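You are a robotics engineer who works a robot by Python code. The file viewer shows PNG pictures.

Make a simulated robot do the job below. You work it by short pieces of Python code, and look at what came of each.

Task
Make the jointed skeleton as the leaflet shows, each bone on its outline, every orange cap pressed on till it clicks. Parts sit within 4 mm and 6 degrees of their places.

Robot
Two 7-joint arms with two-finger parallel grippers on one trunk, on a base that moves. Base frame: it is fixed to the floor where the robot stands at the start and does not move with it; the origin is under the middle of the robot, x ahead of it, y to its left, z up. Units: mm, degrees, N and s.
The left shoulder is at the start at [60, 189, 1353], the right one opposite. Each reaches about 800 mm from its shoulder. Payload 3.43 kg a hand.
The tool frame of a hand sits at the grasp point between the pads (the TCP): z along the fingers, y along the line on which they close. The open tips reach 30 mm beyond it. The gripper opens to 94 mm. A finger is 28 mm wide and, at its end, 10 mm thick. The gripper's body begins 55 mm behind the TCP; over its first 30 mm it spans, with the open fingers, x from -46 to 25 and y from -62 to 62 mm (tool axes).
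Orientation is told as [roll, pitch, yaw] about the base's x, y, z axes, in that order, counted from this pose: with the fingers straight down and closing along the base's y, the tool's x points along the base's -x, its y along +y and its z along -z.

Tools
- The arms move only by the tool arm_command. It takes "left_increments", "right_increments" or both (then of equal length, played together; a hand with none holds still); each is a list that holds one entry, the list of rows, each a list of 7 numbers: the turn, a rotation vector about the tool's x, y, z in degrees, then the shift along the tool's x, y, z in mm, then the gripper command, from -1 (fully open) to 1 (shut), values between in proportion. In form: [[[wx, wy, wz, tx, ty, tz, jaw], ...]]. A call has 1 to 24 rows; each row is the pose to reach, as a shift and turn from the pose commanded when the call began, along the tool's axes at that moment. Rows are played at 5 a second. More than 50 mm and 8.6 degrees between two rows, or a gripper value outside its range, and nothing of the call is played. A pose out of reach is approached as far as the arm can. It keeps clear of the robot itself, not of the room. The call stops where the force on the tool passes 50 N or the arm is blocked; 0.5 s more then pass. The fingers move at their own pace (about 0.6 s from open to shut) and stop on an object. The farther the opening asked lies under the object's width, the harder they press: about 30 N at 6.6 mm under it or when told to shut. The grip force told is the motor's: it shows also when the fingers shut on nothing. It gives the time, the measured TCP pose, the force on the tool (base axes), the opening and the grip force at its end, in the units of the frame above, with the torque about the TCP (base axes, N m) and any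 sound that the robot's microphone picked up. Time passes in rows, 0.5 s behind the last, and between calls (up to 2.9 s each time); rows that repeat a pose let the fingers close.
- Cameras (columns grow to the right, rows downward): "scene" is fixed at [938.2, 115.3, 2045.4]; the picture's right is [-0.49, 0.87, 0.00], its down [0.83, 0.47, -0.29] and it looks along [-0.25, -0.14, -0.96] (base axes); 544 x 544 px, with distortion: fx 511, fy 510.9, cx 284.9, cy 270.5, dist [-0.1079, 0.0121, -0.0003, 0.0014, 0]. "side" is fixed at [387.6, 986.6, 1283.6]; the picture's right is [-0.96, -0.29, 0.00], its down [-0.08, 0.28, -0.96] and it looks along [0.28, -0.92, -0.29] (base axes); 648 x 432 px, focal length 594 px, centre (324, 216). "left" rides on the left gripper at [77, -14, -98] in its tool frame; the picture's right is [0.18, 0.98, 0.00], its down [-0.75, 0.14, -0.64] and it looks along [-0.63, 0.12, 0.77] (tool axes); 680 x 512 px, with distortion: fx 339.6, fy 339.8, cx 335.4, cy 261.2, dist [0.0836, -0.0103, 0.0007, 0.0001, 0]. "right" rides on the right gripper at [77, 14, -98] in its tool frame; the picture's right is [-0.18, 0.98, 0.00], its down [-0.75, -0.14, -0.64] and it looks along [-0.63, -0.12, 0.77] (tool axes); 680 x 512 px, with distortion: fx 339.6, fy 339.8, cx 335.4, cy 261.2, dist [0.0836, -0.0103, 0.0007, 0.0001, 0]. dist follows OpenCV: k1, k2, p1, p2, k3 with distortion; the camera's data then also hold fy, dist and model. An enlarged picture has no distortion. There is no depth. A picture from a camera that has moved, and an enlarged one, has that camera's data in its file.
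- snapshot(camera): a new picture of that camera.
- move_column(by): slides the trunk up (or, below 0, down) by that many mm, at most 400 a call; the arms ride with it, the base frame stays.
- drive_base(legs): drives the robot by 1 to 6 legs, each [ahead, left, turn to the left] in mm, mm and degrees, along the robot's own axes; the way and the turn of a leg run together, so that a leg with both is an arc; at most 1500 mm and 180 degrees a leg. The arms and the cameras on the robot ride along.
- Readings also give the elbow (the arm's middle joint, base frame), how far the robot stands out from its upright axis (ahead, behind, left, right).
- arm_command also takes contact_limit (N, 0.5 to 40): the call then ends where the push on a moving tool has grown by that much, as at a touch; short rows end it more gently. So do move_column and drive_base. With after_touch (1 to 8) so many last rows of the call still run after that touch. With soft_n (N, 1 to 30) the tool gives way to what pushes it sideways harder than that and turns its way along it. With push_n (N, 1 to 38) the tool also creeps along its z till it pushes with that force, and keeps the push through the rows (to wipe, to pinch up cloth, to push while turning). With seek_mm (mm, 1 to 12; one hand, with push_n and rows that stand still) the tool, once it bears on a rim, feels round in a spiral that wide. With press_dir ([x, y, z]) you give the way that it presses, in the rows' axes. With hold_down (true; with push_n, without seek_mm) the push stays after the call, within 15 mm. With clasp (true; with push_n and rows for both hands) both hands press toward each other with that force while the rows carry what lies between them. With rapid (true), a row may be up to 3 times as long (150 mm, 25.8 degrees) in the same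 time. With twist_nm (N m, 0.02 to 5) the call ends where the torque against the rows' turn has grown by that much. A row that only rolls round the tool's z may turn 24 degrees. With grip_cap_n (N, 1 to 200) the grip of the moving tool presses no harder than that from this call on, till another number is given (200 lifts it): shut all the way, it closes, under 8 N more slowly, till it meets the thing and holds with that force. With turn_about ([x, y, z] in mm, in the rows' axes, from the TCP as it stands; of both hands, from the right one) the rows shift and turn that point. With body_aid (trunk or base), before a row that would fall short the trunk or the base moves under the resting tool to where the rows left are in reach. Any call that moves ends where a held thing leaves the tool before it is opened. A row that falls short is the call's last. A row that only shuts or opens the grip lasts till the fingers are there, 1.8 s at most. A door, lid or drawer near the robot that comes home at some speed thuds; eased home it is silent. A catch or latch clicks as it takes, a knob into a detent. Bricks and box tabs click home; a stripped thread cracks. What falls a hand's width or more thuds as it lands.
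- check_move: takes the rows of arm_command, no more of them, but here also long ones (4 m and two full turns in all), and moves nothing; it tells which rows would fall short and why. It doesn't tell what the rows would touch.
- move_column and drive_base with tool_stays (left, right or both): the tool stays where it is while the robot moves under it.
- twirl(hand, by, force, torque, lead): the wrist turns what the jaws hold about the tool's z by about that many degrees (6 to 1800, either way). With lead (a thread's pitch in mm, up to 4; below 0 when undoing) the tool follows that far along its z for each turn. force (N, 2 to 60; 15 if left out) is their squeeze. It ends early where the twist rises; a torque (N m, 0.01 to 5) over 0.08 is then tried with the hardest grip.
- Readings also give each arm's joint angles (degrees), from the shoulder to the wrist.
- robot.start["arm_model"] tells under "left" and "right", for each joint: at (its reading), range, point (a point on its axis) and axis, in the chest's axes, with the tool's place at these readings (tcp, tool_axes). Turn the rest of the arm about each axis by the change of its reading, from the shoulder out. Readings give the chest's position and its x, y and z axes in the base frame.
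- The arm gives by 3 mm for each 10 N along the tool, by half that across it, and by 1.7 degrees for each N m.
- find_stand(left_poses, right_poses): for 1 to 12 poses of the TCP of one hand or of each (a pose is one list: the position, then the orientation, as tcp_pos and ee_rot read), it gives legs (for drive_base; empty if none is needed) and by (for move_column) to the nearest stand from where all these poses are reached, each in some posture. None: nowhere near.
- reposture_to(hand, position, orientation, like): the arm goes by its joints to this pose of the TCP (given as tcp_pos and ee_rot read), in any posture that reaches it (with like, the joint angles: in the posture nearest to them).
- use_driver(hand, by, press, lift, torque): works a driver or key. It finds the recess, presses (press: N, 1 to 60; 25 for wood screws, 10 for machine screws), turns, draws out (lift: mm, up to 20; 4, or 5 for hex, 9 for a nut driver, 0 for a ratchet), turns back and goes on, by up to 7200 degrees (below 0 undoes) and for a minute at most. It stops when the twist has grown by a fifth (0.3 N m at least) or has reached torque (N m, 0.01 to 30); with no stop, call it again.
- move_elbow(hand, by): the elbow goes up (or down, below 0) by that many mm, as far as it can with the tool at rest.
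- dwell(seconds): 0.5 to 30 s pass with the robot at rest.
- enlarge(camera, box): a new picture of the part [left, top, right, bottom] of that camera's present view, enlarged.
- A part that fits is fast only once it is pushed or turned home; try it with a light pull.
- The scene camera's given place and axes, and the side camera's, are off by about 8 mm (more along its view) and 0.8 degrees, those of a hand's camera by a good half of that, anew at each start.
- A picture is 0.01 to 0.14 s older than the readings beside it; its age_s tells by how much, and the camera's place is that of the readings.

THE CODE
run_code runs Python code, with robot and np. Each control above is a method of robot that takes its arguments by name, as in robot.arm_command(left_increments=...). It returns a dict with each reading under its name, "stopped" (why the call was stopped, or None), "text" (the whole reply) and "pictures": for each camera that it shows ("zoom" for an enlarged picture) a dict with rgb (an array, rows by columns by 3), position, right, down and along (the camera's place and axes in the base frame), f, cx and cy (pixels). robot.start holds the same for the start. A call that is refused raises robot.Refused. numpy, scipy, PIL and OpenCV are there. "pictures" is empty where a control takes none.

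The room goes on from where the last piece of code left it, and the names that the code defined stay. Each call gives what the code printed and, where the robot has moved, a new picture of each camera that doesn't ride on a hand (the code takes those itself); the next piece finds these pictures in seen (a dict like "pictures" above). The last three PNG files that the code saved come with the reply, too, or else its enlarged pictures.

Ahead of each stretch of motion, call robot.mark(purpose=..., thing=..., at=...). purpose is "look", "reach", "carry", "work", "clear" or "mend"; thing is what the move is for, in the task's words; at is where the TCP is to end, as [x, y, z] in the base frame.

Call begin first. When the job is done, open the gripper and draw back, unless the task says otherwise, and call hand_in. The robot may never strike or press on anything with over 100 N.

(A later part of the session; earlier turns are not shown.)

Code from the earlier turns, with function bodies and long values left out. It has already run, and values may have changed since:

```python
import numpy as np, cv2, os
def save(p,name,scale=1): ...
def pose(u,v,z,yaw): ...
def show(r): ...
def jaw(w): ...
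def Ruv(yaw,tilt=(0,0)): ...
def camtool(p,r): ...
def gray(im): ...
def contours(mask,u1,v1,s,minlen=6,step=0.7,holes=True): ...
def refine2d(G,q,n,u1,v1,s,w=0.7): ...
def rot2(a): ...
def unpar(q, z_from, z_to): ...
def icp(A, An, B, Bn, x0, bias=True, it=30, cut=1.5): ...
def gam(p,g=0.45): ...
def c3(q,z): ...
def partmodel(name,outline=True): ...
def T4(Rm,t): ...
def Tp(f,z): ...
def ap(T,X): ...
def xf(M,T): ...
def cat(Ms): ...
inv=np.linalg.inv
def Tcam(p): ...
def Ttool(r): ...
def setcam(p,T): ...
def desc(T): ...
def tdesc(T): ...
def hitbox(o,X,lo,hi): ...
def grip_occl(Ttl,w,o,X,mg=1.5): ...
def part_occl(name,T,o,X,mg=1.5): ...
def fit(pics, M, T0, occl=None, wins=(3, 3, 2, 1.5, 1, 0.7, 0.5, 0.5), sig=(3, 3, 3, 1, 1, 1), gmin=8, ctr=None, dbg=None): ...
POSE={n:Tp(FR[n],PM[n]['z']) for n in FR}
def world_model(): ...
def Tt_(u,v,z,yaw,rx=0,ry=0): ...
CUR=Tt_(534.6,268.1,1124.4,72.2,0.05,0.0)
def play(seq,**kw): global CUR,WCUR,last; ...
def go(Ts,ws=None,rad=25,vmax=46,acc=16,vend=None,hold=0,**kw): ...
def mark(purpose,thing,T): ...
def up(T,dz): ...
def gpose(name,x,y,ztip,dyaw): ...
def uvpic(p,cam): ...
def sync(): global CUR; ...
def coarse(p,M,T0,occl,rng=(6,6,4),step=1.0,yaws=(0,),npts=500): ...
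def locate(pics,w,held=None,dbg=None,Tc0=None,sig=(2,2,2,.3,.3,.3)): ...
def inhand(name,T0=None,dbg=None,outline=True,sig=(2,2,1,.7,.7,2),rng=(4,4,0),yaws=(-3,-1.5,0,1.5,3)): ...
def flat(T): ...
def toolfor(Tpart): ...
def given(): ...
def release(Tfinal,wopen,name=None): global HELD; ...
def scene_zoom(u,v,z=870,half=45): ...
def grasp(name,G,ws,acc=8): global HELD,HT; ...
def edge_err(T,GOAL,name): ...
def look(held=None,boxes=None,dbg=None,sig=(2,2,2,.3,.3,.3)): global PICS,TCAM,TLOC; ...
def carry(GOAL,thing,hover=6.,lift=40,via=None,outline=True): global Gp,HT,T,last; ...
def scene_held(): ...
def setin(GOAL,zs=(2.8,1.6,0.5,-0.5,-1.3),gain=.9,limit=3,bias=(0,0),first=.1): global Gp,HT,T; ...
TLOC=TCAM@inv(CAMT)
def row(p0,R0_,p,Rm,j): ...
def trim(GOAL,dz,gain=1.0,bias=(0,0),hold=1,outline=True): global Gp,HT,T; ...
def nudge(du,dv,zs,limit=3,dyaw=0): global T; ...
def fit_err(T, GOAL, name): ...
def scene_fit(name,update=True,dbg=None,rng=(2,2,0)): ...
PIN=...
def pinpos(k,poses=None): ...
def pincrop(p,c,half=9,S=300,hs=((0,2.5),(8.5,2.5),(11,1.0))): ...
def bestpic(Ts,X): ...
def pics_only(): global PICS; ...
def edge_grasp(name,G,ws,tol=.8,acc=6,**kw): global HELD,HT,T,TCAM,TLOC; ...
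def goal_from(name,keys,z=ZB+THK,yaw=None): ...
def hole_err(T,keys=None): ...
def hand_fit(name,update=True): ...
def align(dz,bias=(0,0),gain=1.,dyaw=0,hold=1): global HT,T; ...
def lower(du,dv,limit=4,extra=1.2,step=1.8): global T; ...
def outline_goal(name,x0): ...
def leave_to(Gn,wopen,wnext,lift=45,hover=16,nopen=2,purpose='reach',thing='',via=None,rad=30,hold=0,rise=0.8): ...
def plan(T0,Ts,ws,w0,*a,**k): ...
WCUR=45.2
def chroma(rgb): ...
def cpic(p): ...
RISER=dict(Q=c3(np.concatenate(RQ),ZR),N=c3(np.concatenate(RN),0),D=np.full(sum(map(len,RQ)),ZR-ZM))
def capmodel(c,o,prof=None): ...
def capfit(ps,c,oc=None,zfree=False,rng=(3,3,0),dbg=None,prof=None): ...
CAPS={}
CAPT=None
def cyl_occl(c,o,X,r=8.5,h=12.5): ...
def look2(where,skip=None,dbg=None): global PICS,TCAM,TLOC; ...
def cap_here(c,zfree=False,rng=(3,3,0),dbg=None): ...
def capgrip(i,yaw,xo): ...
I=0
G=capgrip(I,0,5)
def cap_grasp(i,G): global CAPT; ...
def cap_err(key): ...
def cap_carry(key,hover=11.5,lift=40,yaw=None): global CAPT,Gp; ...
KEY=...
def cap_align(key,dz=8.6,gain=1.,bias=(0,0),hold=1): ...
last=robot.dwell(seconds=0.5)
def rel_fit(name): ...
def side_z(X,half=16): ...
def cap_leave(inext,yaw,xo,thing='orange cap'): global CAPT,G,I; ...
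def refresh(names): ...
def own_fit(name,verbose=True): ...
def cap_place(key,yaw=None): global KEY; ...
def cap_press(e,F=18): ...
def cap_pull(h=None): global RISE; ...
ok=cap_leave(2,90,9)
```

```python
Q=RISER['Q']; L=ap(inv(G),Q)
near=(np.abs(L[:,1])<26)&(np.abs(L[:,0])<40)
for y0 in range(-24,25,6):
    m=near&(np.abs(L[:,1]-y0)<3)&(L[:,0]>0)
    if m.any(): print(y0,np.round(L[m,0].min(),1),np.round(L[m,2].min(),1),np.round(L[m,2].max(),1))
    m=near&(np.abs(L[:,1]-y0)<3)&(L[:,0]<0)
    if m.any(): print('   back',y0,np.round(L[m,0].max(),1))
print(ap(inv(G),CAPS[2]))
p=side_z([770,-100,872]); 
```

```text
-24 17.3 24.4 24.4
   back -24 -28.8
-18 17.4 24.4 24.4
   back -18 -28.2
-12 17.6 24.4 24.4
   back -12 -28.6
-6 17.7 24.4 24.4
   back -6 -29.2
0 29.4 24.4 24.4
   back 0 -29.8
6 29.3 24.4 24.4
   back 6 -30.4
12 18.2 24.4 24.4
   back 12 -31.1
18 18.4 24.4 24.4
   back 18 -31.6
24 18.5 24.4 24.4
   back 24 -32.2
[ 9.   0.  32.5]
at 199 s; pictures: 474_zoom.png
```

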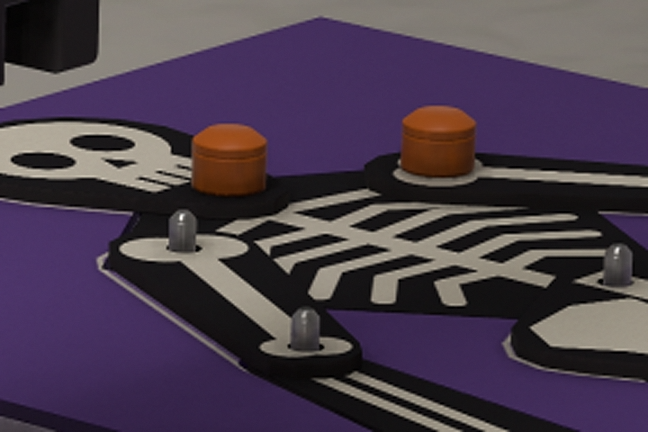

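```python
cap_grasp(I,G)
if 11<last['right_gripper_width']<15:
    e=cap_place('shL',yaw=0); print(e)
```

```text
t 200.6 stop None | uvz [691.55 145.27 896.3 ] rot [ 0.   0.3 90.4] F [0.2, -0.1, 0.6] M [-0.02, 0.0, 0.0] w 12.6 g 29.1
   > right joints allow a turn about the tool's z of: [240.0, -100.0]
 n 1172 1192 0.099 [0.07 0.05 0.09] located [693.36 145.51 893.25   0.07   0.02  90.24] -cmd [-0.72 -1.04 -0.35  0.01] -given [ 1.06 -1.42 -3.97]
 cap in tool [ 6.17  1.51 32.16] 61 116 0.157
rows 20
t 204.7 stop None | uvz [781.72 -63.09 917.6 ] rot [-0.3  0.2  0.3] F [0.8, 0.2, -0.9] M [0.01, 0.02, 0.01] w 12.6 g 29.0
   > right joints allow a turn about the tool's z of: [180.0, -150.0]
 n 2299 2517 0.055 [0.08 0.08 0.11] located [782.95 -65.69 914.92  -0.23  -0.06   0.11] -cmd [ 1.19  0.06 -0.84  0.11] -given [ 0.24 -1.39 -2.62]
 slip in hand [ 1.74 -1.4   0.  ] 99 110
 cap-pin (z above the bone) [-0.52 -1.48 10.65]
  own rib [0.01 0.03 0.  ] 1640 1640 [0.01 0.03 0.04] 
 cap-pin (z above the bone) [-0.52 -1.52 10.65]
t 205.5 stop None | uvz [780.63 -62.53 915.8 ] rot [-0.3  0.2  0.3] F [-0.2, -0.1, 0.3] M [0.01, 0.01, 0.02] w 12.6 g 28.9
   > right joints allow a turn about the tool's z of: [180.0, -150.0]
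 n 2336 2549 0.051 [0.07 0.08 0.1 ] located [783.18 -64.08 913.55  -0.25  -0.05   0.15] -cmd [-0.29  0.09  0.48  0.04] -given [ 0.63 -1.04 -2.7 ]
 cap-pin (z above the bone) [-0.3   0.08  9.28]
  own rib [ 0.01  0.03 -0.  ] 1628 1628 [0.01 0.03 0.04] 
 cap-pin (z above the bone) [-0.31  0.05  9.28]
[-0.31  0.05  9.28]
at 206 s; pictures: scene, side, 477_zoom.png, 480_zoom.png, 483_zoom.png
```

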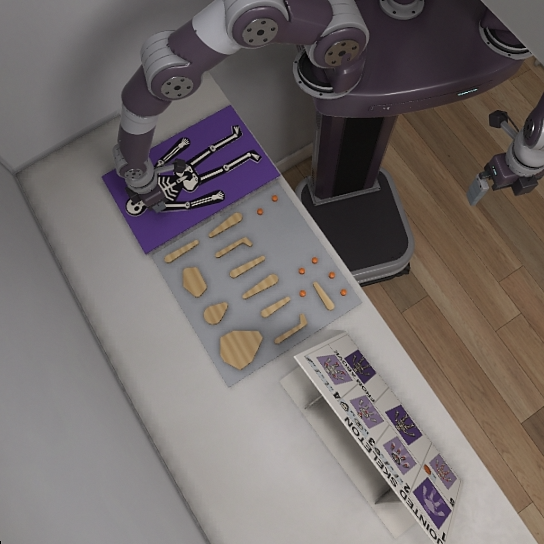

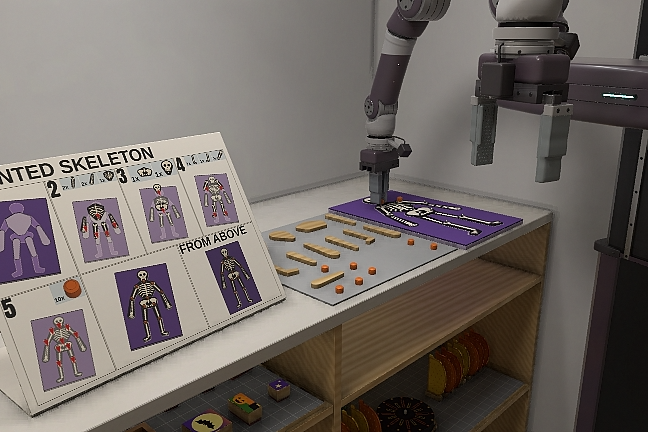

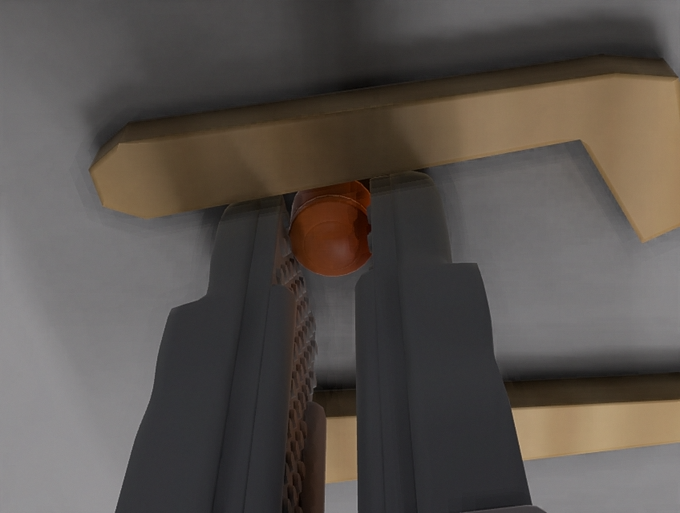

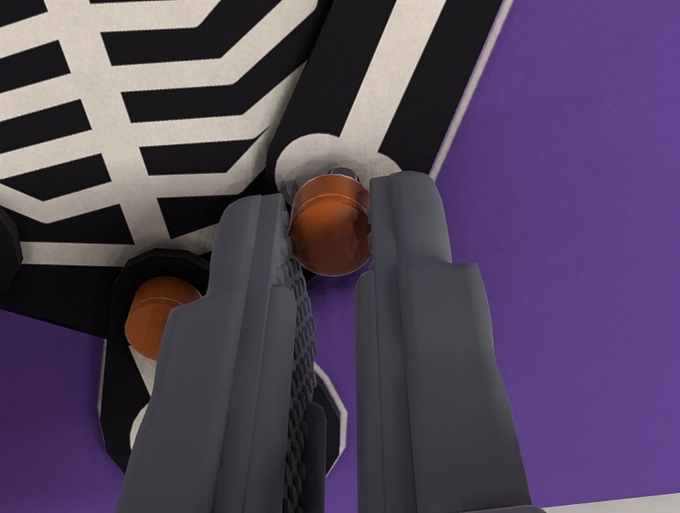

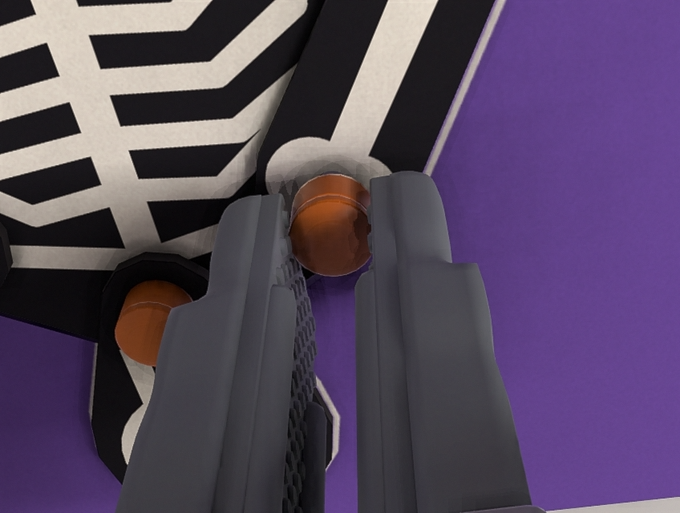

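```python
c,info=cap_here(ap(TLOC,CAPT),rng=(1.2,1.2,0)); print(ap(inv(TLOC),c),CAPT,info['n'],info['of'])
if np.abs(ap(inv(TLOC),c)-CAPT).max()<.5:
    heard,e=cap_press(e)
    if heard and 'snap' in str(heard): cap_pull()
```

```text
[ 7.91  0.16 32.16] [ 7.91  0.11 32.16] 104 108
t 208.5 stop stopped in row 13 (right hand): the force on the tool changed by as much as was asked; the commanded pose now lies on the row's line, as far along as the tool got | uvz [782.51 -62.44 906.9 ] rot [-0.2  0.3  0.3] F [0.0, -0.3, 2.2] M [0.0, 0.03, 0.0] w 12.6 g 29.1
   > right joints allow a turn about the tool's z of: [180.0, -150.0]
   > heard: snap
   > stopped in row 13 (right hand): the force on the tool changed by as much as was asked; the commanded pose now lies on the row's line, as far along as the tool got
 n 2159 2472 0.074 [0.08 0.07 0.12] located [783.86 -63.92 905.24   0.06   0.74  -0.07] -cmd [ 0.47  0.19 17.19 -0.22] -given [-0.65 -0.98 -2.32]
 cap-pin (z above the bone) [-0.07  0.42  1.08]
 slip [-0.17 -0.05 -0.  ] heard snap
t 209.2 stop None | uvz [780.82 -62.66 907.6 ] rot [-0.2  0.1  0.3] F [0.0, -0.1, 0.8] M [-0.04, -0.01, -0.01] w 12.6 g 28.6
   > right joints allow a turn about the tool's z of: [180.0, -150.0]
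 n 2137 2470 0.06 [0.07 0.07 0.12] located [783.64 -64.06 904.9   -0.09   0.11  -0.04] -cmd [-0.22 -0.14 -2.36  0.03] -given [ 0.87 -2.43 -1.94]
tool rose 0.7 -0.33 pin foot in tool frame [ 8.2   0.19 35.13] [ 8.21  0.2  35.13] bone rose [ 0.14 -0.23 -0.43] None
at 209 s; pictures: scene, side, 487_zoom.png, 490_zoom.png
```

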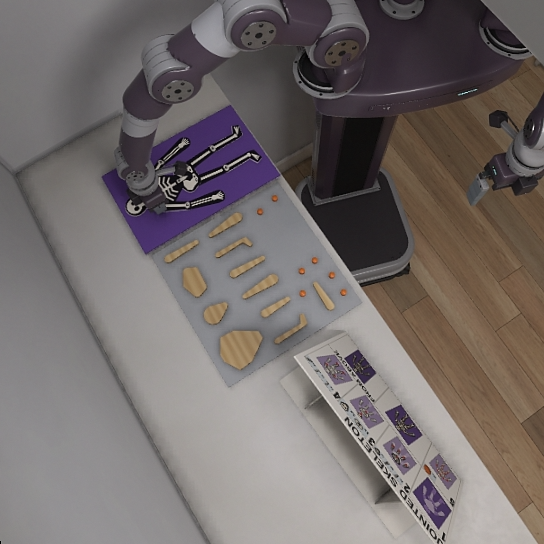

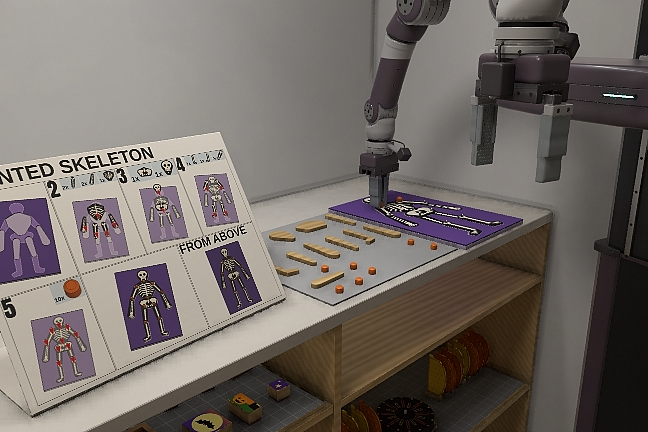

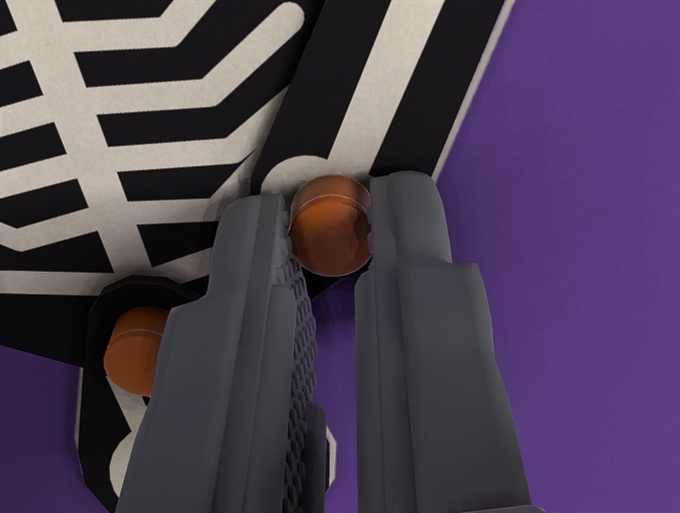

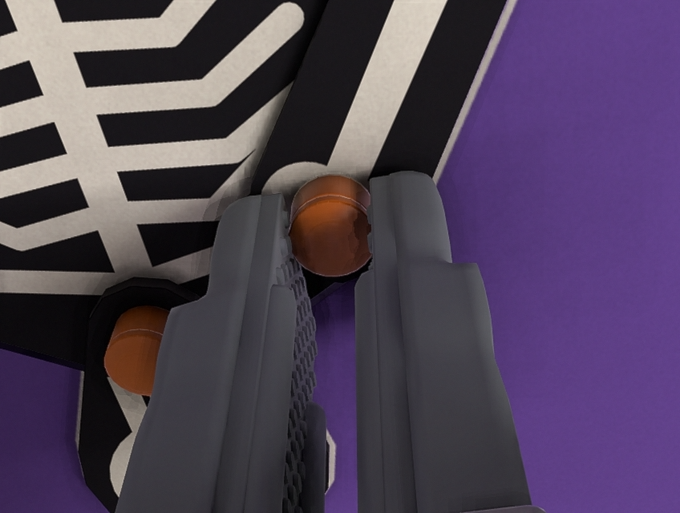

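```python
ok=cap_leave(3,0,5); print(ok)
refresh(['rib','skull','pelvis','uarmA','uarmB','foreA','foreB'])
p=scene_zoom(740,-100)
```

```text
rows 18
t 213.6 stop None | uvz [602.03 315.12 910.6 ] rot [-0.2  0.2  0.3] F [-0.7, -0.7, 0.3] M [-0.01, 0.02, 0.03] w 25.7 g 0.1
   > right joints allow a turn about the tool's z of: [120.0, -220.0]
 n 1575 1720 0.116 [0.06 0.06 0.09] located [604.32 314.67 907.49  -0.27  -0.37   0.09] -cmd [-1.37  0.71 -2.11  0.09] -given [ 0.03  0.53 -1.97]
 cap 3 moved [-0.13 -0.09 -0.  ] 264 290 0.112
True
   rib [-0.37  0.81  0.18];   skull [-0.23  0.41 -0.3 ];   pelvis [-0.11  0.19  0.12];   uarmA [-0.1   0.4   0.29];   uarmB [ 0.04 -0.86 -0.23];   foreA [ 0.05 -0.05 -0.02];   foreB [-0.12  0.31  0.22];
at 214 s; pictures: scene, side, 500_zoom.png, 501_zoom.png, 502_zoom.png
```

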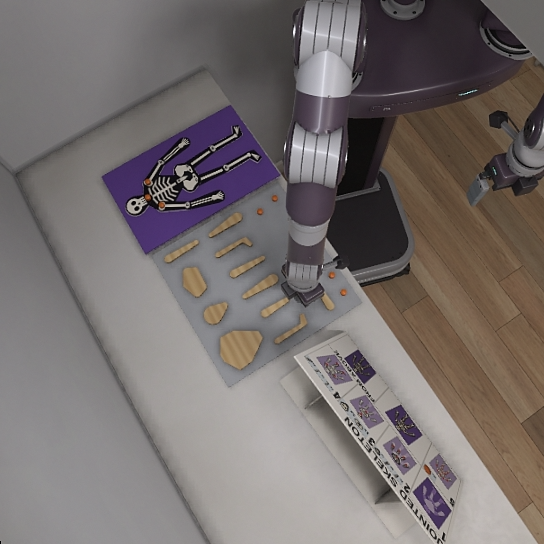

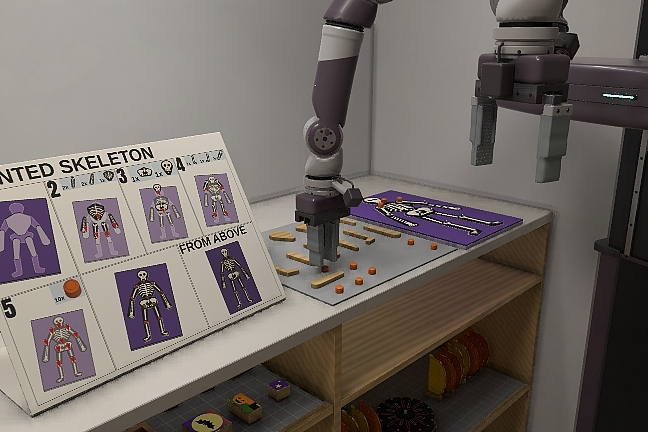

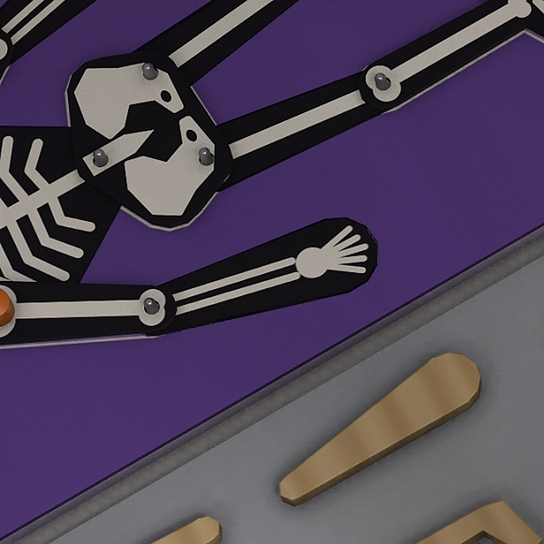

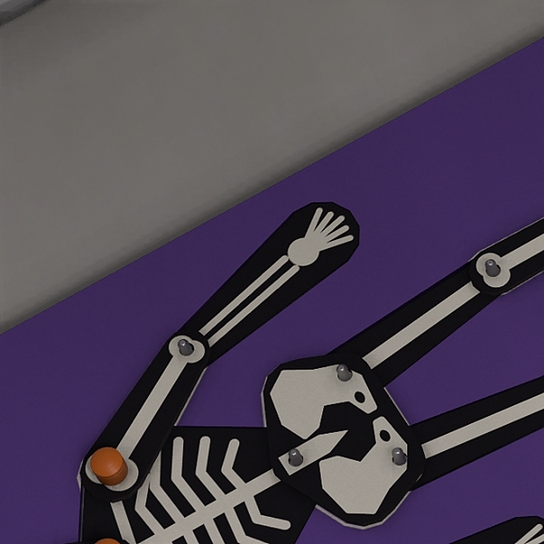

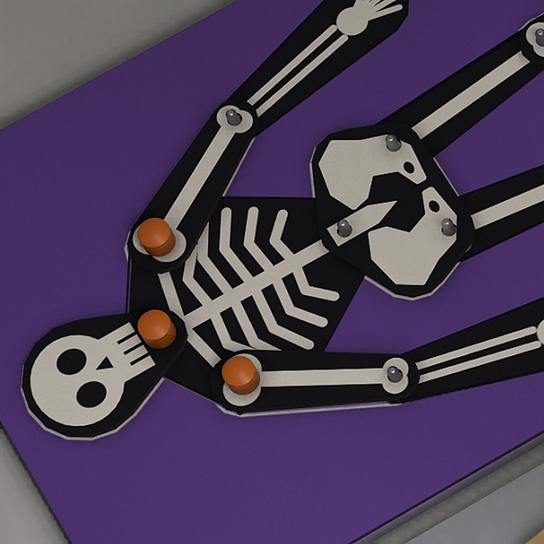

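```python
cap_grasp(I,G)
if 11<last['right_gripper_width']<15:
    e=cap_place('elbR'); print(e)
```

```text
t 215.7 stop None | uvz [603.49 313.86 898.4 ] rot [0.  0.1 0.2] F [0.3, 0.1, 0.3] M [-0.03, 0.01, 0.01] w 13.0 g 28.8
   > right joints allow a turn about the tool's z of: [120.0, -220.0]
 n 1287 1397 0.122 [0.04 0.07 0.07] located [604.89 314.15 893.82  -0.08  -0.29   0.01] -cmd [-0.67  0.27  0.22 -0.09] -given [ 0.05  0.79 -2.31]
 cap in tool [ 3.61  0.02 32.7 ] 92 108 0.041
rows 20
t 220.3 stop None | uvz [ 723.18 -172.82  920.8 ] rot [0.  0.1 0.2] F [0.8, 0.4, -0.2] M [-0.03, 0.01, -0.03] w 13.0 g 29.1
   > right joints allow a turn about the tool's z of: [200.0, -140.0]
 n 2867 2921 0.048 [0.06 0.05 0.09] located [ 724.9  -174.8   918.12    0.14   -0.18    0.09] -cmd [ 1.59 -0.83  1.83  0.08] -given [-0.43 -2.68 -3.13]
 slip in hand [-0.12  0.08  0.  ] 89 106
 cap-pin (z above the bone) [ 1.81 -0.67 13.31]
  own foreB [ 0.   -0.04 -0.06] 496 496 [0.11 0.04 0.08] 
 cap-pin (z above the bone) [ 1.81 -0.63 13.31]
t 221.0 stop None | uvz [ 721.56 -172.32  917.2 ] rot [0.  0.1 0.2] F [-0.1, 0.0, 0.3] M [-0.01, 0.02, 0.0] w 13.0 g 29.0
   > right joints allow a turn about the tool's z of: [200.0, -140.0]
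 n 2831 2866 0.047 [0.05 0.05 0.08] located [ 723.66 -174.14  913.48    0.14   -0.17    0.09] -cmd [ 0.57  0.03 -0.12  0.  ] -given [ 0.17 -1.41 -4.29]
 cap-pin (z above the bone) [0.57 0.03 8.68]
  own foreB [-0.02 -0.01 -0.01] 521 521 [0.11 0.04 0.07] 
 cap-pin (z above the bone) [0.59 0.04 8.68]
[0.59 0.04 8.68]
at 221 s; pictures: scene, side, 506_zoom.png, 509_zoom.png, 512_zoom.png
```

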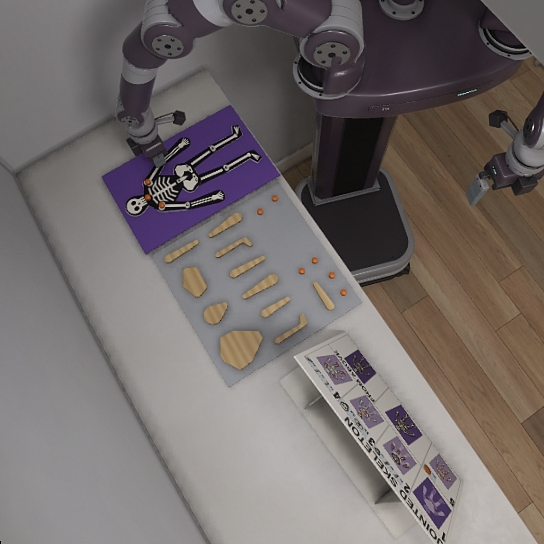

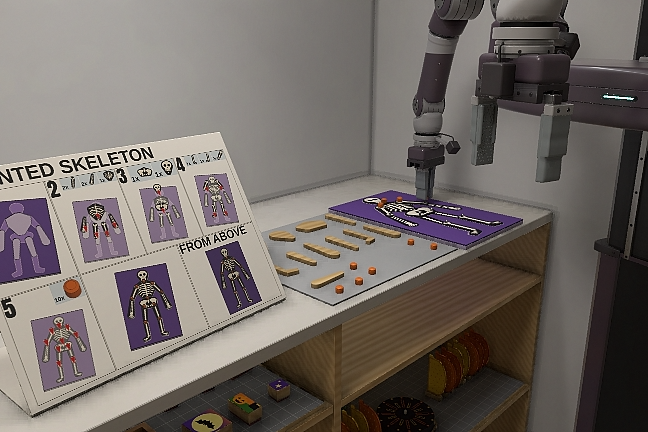

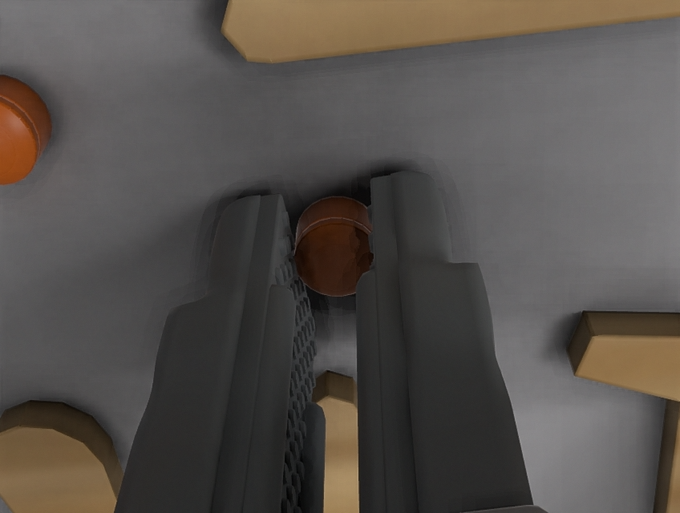

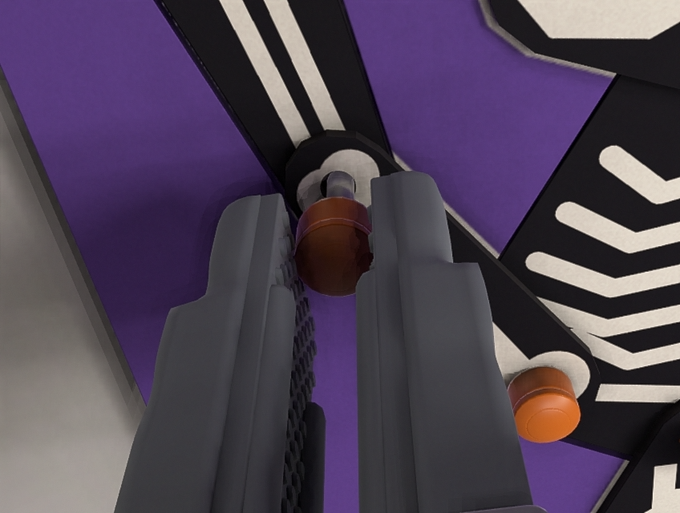

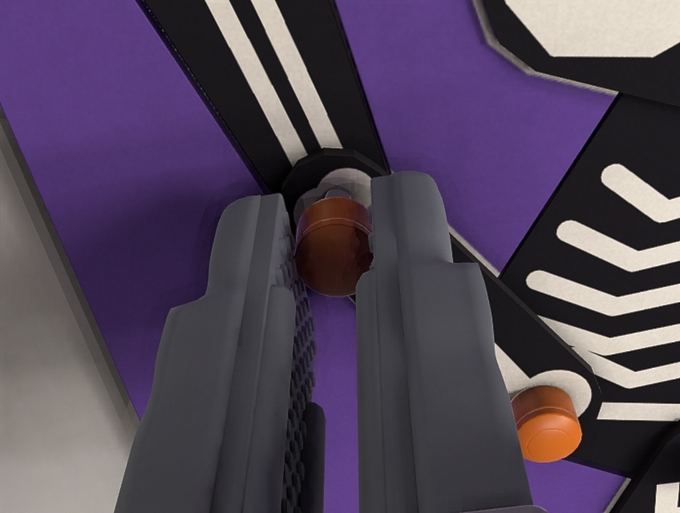

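```python
heard,e=cap_press(e)
if heard and 'snap' in str(heard): cap_pull(1.5+0.33*max(0,last['right_wrist_force'][2])); print(CAPT)
```

```text
t 223.9 stop stopped in row 12 (right hand): the force on the tool changed by as much as was asked; the commanded pose now lies on the row's line, as far along as the tool got | uvz [ 722.21 -171.41  907.  ] rot [0.  0.2 0.2] F [0.9, 0.7, 2.7] M [0.0, -0.01, 0.01] w 13.0 g 28.6
   > right joints allow a turn about the tool's z of: [200.0, -140.0]
   > heard: snap
   > stopped in row 12 (right hand): the force on the tool changed by as much as was asked; the commanded pose now lies on the row's line, as far along as the tool got
 n 2731 2762 0.055 [0.06 0.04 0.08] located [ 723.95 -173.98  904.29    0.13    0.05    0.04] -cmd [ 0.7   0.18 16.31 -0.05] -given [-0.59 -1.55 -2.62]
 cap-pin (z above the bone) [ 0.74  0.19 -0.5 ]
 slip [-0.01 -0.6  -0.  ] heard snap
t 224.7 stop None | uvz [ 721.65 -172.5   908.8 ] rot [0.1 0.  0.2] F [0.7, -1.4, -0.5] M [-0.05, -0.05, 0.04] w 13.0 g 28.8
   > right joints allow a turn about the tool's z of: [200.0, -140.0]
 n 2744 2797 0.081 [0.06 0.04 0.08] located [ 723.03 -173.46  905.56   -0.03   -0.11    0.14] -cmd [-0.92  0.52 -1.12  0.09] -given [ 0.05 -0.45 -3.41]
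tool rose 1.8 1.27 pin foot in tool frame [ 4.16  0.07 35.12] [ 4.1  -0.03 35.53] bone rose [-0.76  0.32  0.84] None
[ 3.49  0.1  32.7 ]
at 225 s; pictures: scene, side, 516_zoom.png, 519_zoom.png
```

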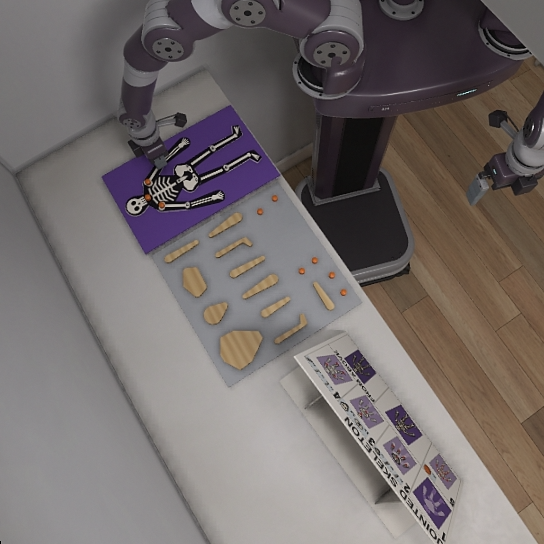

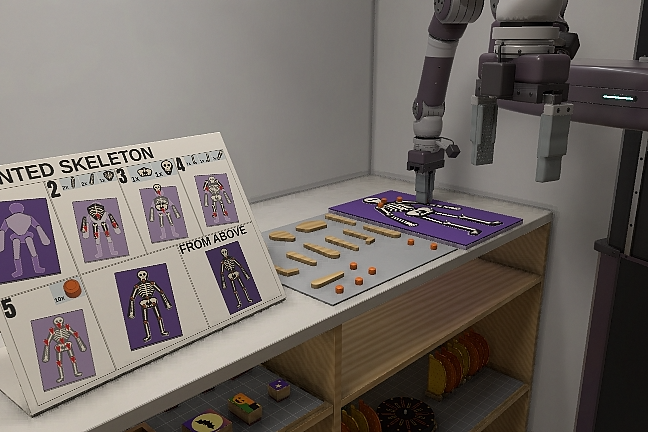

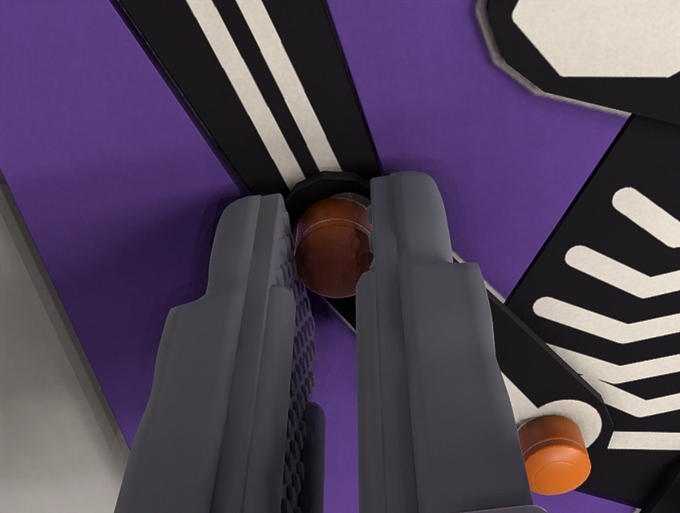

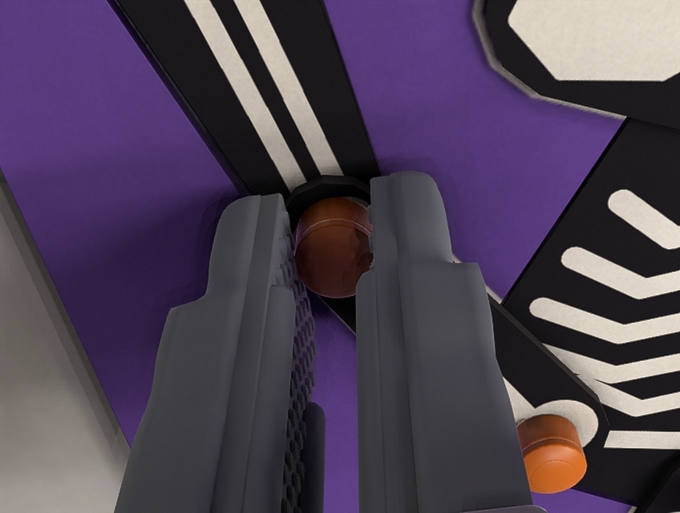

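```python
ok=cap_leave(4,0,5); print(ok)
refresh(['rib','skull','pelvis','uarmA','uarmB','foreA','foreB'])
p=side_z([730,-140,872])
```

```text
rows 19
t 229.5 stop None | uvz [577.46 267.4  909.9 ] rot [0.  0.  0.2] F [-0.7, -0.6, -0.3] M [0.05, -0.03, 0.01] w 26.2 g 0.2
   > right joints allow a turn about the tool's z of: [280.0, -360.0]
 n 988 1094 0.096 [0.07 0.07 0.14] located [577.94 266.71 907.38  -0.2   -0.22   0.08] -cmd [ 0.79  0.27 -2.22  0.08] -given [-0.6   0.99 -3.67]
 cap 4 moved [-0.06  0.12 -0.  ] 265 288 0.099
True
   rib [-0.  0.  0.];   skull [ 0.   -0.    0.01];   pelvis [0.02 0.02 0.  ];   uarmA [ 0.01 -0.04 -0.05];   uarmB [ 0.12  0.44 -0.29];   foreA [-0.01  0.01 -0.  ];   foreB [-0.36  0.51  0.53];
at 230 s; pictures: scene, side, 529_zoom.png, 530_zoom.png, 531_zoom.png
```

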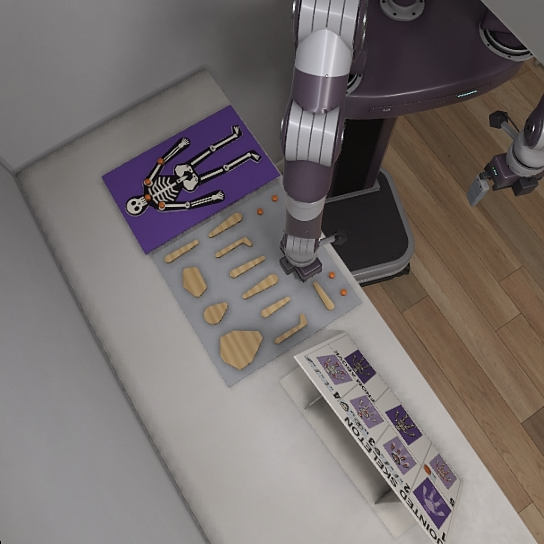

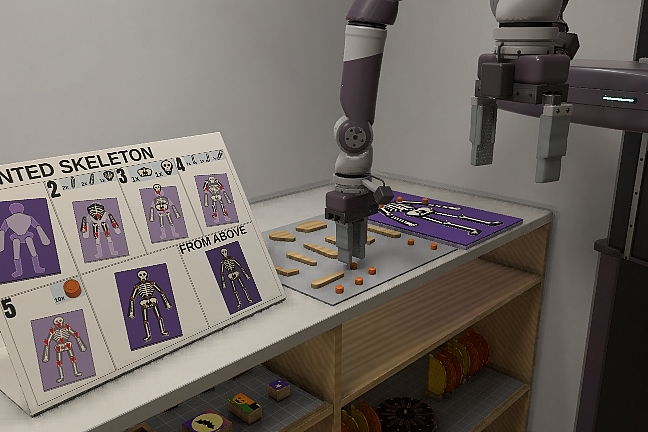

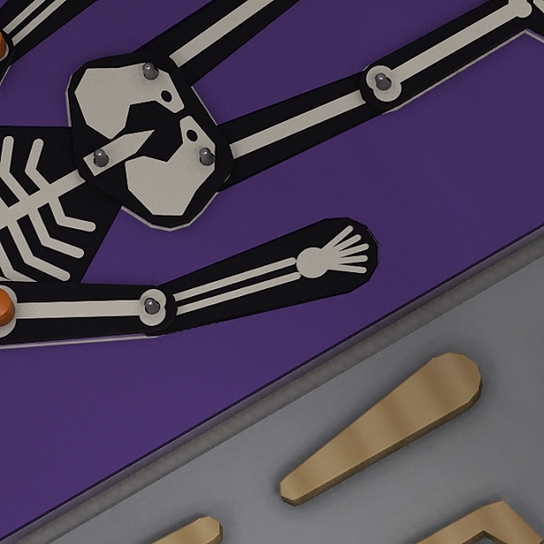

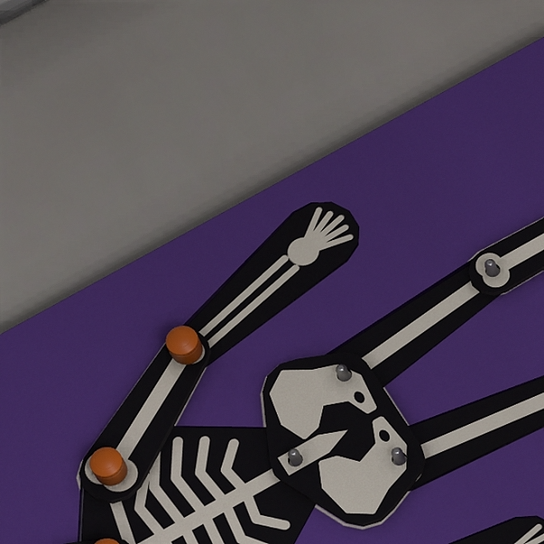

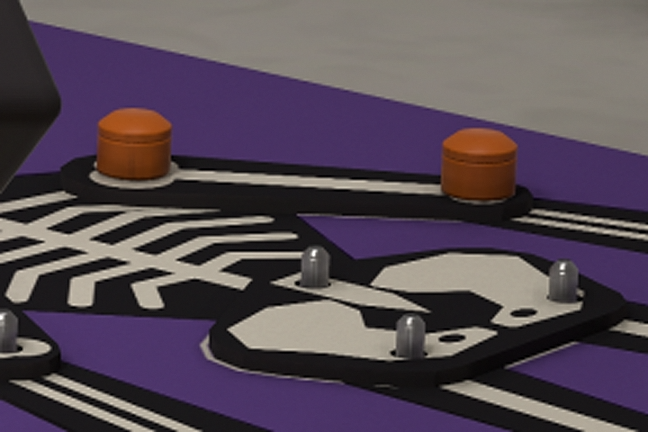

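```python
cap_grasp(I,G)
if 11<last['right_gripper_width']<15:
    e=cap_place('elbL'); print(e)
```

```text
t 231.8 stop None | uvz [575.75 265.7  896.5 ] rot [-0.1  0.2  0.3] F [0.7, 0.5, 1.3] M [-0.01, 0.0, 0.04] w 12.8 g 28.5
   > right joints allow a turn about the tool's z of: [280.0, -360.0]
 n 776 813 0.067 [0.06 0.05 0.11] located [577.26 266.5  893.28  -0.26  -0.03   0.11] -cmd [ 0.17 -0.05 -0.32  0.03] -given [ 0.23  1.38 -4.39]
 cap in tool [ 5.22  0.19 32.17] 90 106 0.049
rows 16
t 235.1 stop None | uvz [722.47 -30.04 920.8 ] rot [-0.1  0.2  0.3] F [0.3, 0.1, -0.9] M [-0.03, 0.01, 0.02] w 12.8 g 28.0
   > right joints allow a turn about the tool's z of: [180.0, -160.0]
 n 2773 2836 0.064 [0.06 0.04 0.09] located [724.21 -31.8  917.47  -0.15   0.01   0.03] -cmd [-1.   -1.69  1.69 -0.08] -given [-0.11 -1.91 -1.55]
 slip in hand [-0.1   0.11 -0.  ] 91 106
 cap-pin (z above the bone) [-0.9  -1.65 13.19]
  own foreA [ 0.06 -0.05 -0.  ] 477 477 [0.12 0.05 0.08] 
 cap-pin (z above the bone) [-0.96 -1.61 13.19]
t 236.0 stop None | uvz [723.97 -27.32 915.1 ] rot [-0.1  0.2  0.3] F [-0.8, 0.2, 0.1] M [0.0, 0.01, 0.03] w 12.8 g 28.2
   > right joints allow a turn about the tool's z of: [180.0, -160.0]
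 n 2719 2766 0.061 [0.06 0.04 0.09] located [725.71 -29.17 912.72  -0.17  -0.01   0.05] -cmd [ 0.53  1.03 -0.35  0.02] -given [ 0.33 -1.47 -2.04]
 cap-pin (z above the bone) [0.54 1.01 8.45]
  own foreA [-0.   -0.02  0.  ] 478 478 [0.12 0.05 0.08] 
 cap-pin (z above the bone) [0.54 1.03 8.45]
t 236.4 stop None | uvz [722.36 -29.19 914.2 ] rot [-0.1  0.2  0.3] F [0.0, 0.3, 0.0] M [0.0, -0.02, 0.0] w 12.8 g 27.9
   > right joints allow a turn about the tool's z of: [180.0, -160.0]
 n 2689 2733 0.057 [0.05 0.04 0.09] located [724.98 -29.8  912.71  -0.16  -0.01   0.06] -cmd [-0.25  0.3   0.13  0.01] -given [-0.22 -0.83 -3.02]
 cap-pin (z above the bone) [-0.19  0.4   8.43]
  own foreA [-0.   -0.02 -0.  ] 484 484 [0.12 0.04 0.08] 
 cap-pin (z above the bone) [-0.19  0.42  8.43]
[-0.19  0.42  8.43]
at 236 s; pictures: scene, side, 538_zoom.png, 541_zoom.png, 544_zoom.png
```

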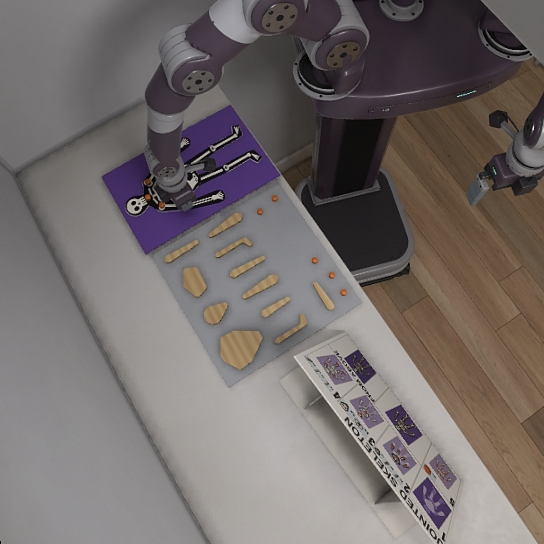

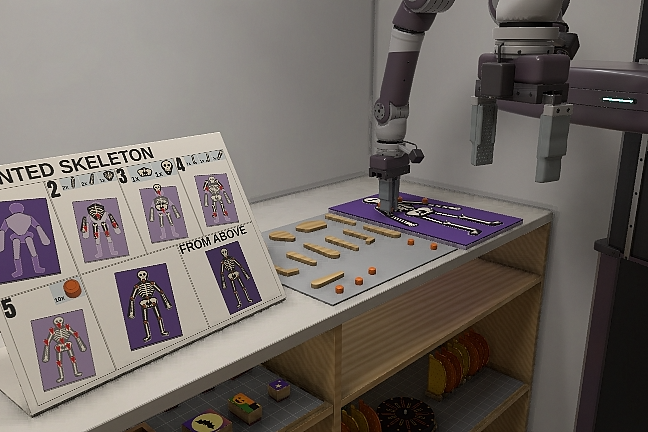

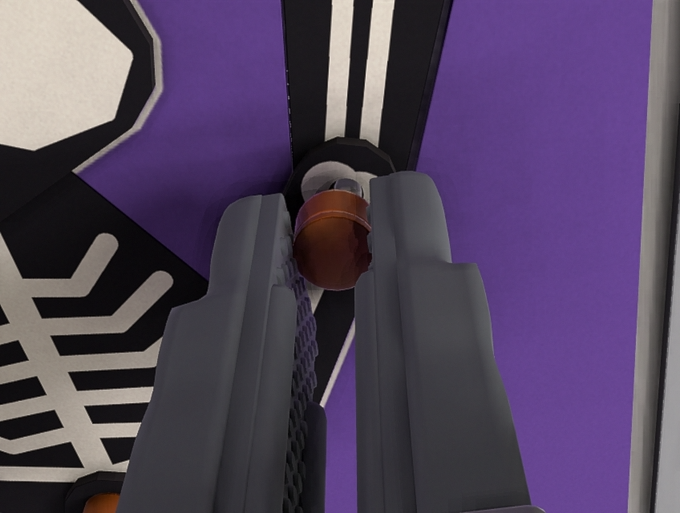

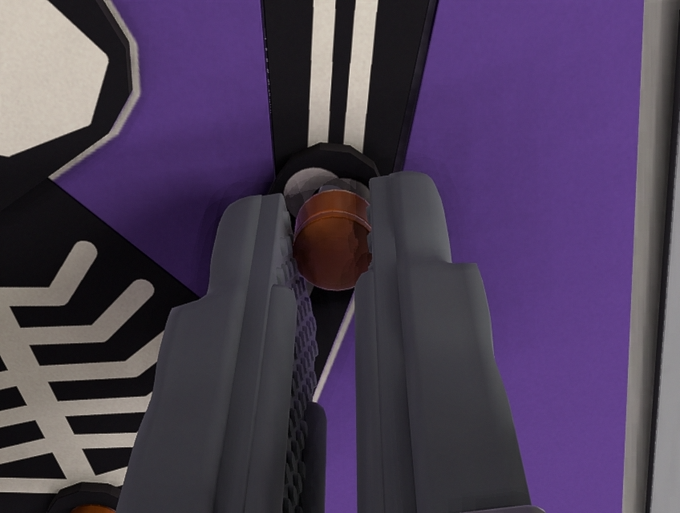

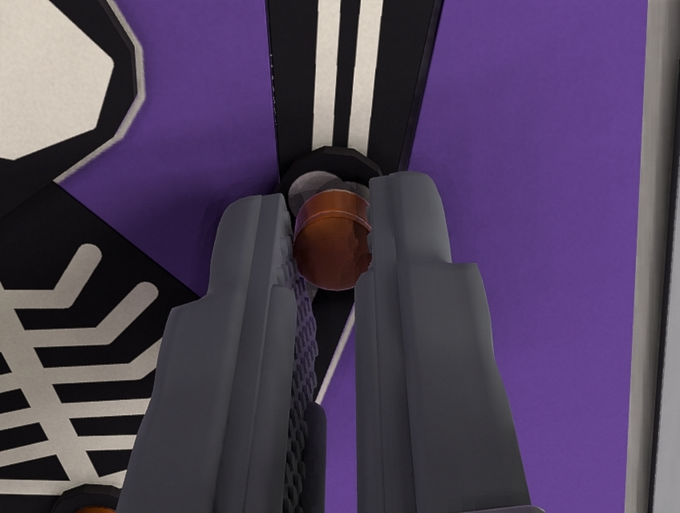

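```python
heard,e=cap_press(e)
if heard and 'snap' in str(heard): cap_pull(1.5+0.33*max(0,last['right_wrist_force'][2])); print(CAPT)
```

```text
t 239.1 stop stopped in row 11 (right hand): the force on the tool changed by as much as was asked; the commanded pose now lies on the row's line, as far along as the tool got | uvz [724.13 -28.7  906.2 ] rot [0.  0.3 0.3] F [0.5, 2.7, 3.2] M [0.07, -0.03, -0.04] w 12.8 g 28.2
   > right joints allow a turn about the tool's z of: [180.0, -160.0]
   > heard: snap
   > stopped in row 11 (right hand): the force on the tool changed by as much as was asked; the commanded pose now lies on the row's line, as far along as the tool got
 n 2545 2578 0.082 [0.06 0.04 0.09] located [725.14 -30.39 904.62   0.09   0.3    0.03] -cmd [ 0.03 -0.29 15.92 -0.03] -given [-0.68 -1.02 -1.74]
 cap-pin (z above the bone) [-0.2  -0.01  0.38]
 slip [0.07 0.2  0.  ] heard snap
t 239.8 stop None | uvz [721.84 -29.92 907.8 ] rot [-0.1  0.2  0.3] F [0.2, -0.1, -0.1] M [0.01, -0.01, 0.0] w 12.8 g 28.0
   > right joints allow a turn about the tool's z of: [180.0, -160.0]
 n 2542 2584 0.071 [0.06 0.04 0.09] located [724.73 -30.21 905.29  -0.07   0.03   0.03] -cmd [-0.41  0.18 -1.89 -0.  ] -given [ 0.02 -0.33 -2.79]
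tool rose 1.6 0.67 pin foot in tool frame [ 5.34  0.13 35.15] [ 5.34  0.13 35.46] bone rose [-0.25  0.08  0.33] None
[ 5.12  0.29 32.17]
at 240 s; pictures: scene, side, 548_zoom.png, 551_zoom.png
```

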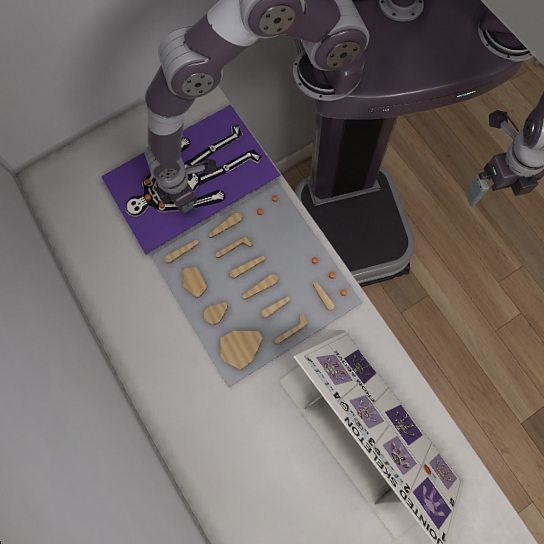

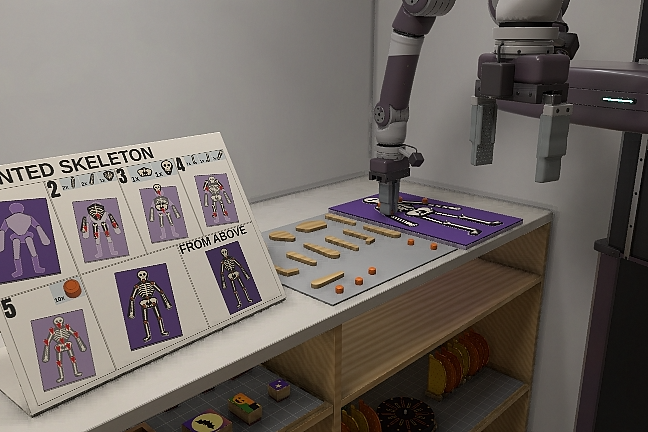

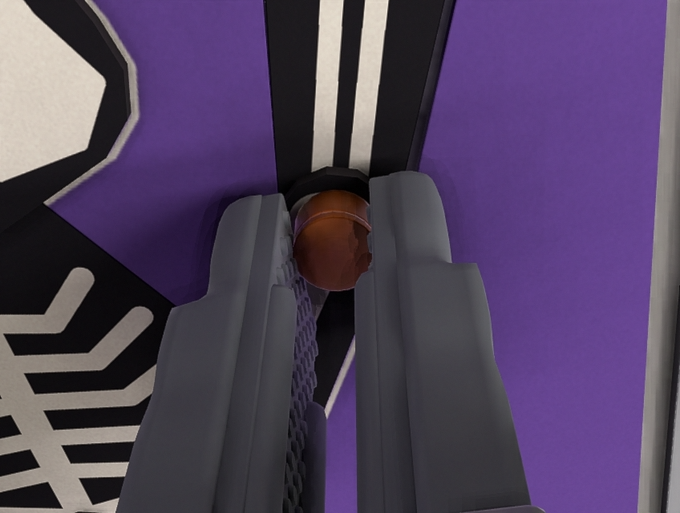

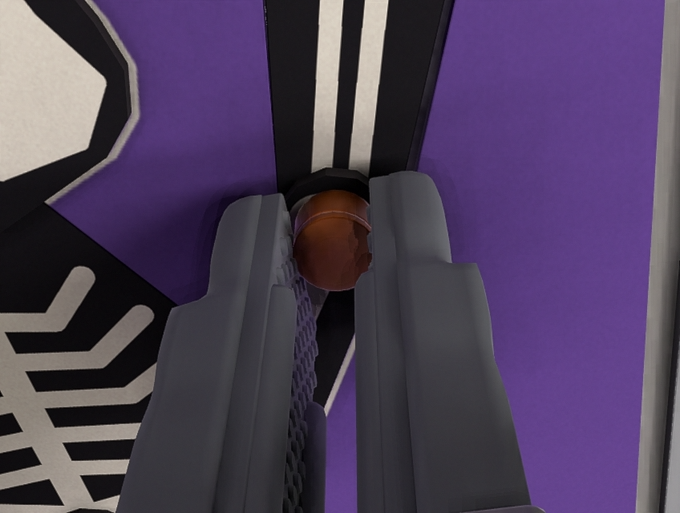

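```python
ok=cap_leave(5,0,5); print(ok)
refresh(['rib','pelvis','uarmA','foreA','foreB'])
p=side_z([730,-60,872])
```

```text
rows 17
t 243.8 stop None | uvz [534.13 261.35 912.3 ] rot [-0.4  0.3  0.2] F [0.0, -0.4, -0.2] M [0.0, 0.0, 0.06] w 25.4 g 0.0
   > right joints allow a turn about the tool's z of: [280.0, -360.0]
 n 876 939 0.086 [0.1  0.1  0.12] located [535.85 260.66 908.85  -0.28   0.19   0.06] -cmd [-0.54 -0.05 -0.75  0.06] -given [ 0.24 -0.77 -4.17]
 cap 5 moved [-0.02  0.04 -0.  ] 268 288 0.103
True
   rib [ 0. -0.  0.];   pelvis [ 0. -0. -0.];   uarmA [-0.12  0.11  0.01];   foreA [-0.66 -0.01 -0.26];   foreB [-0.02  0.02 -0.  ];
at 244 s; pictures: scene, side, 559_zoom.png, 560_zoom.png, 561_zoom.png
```

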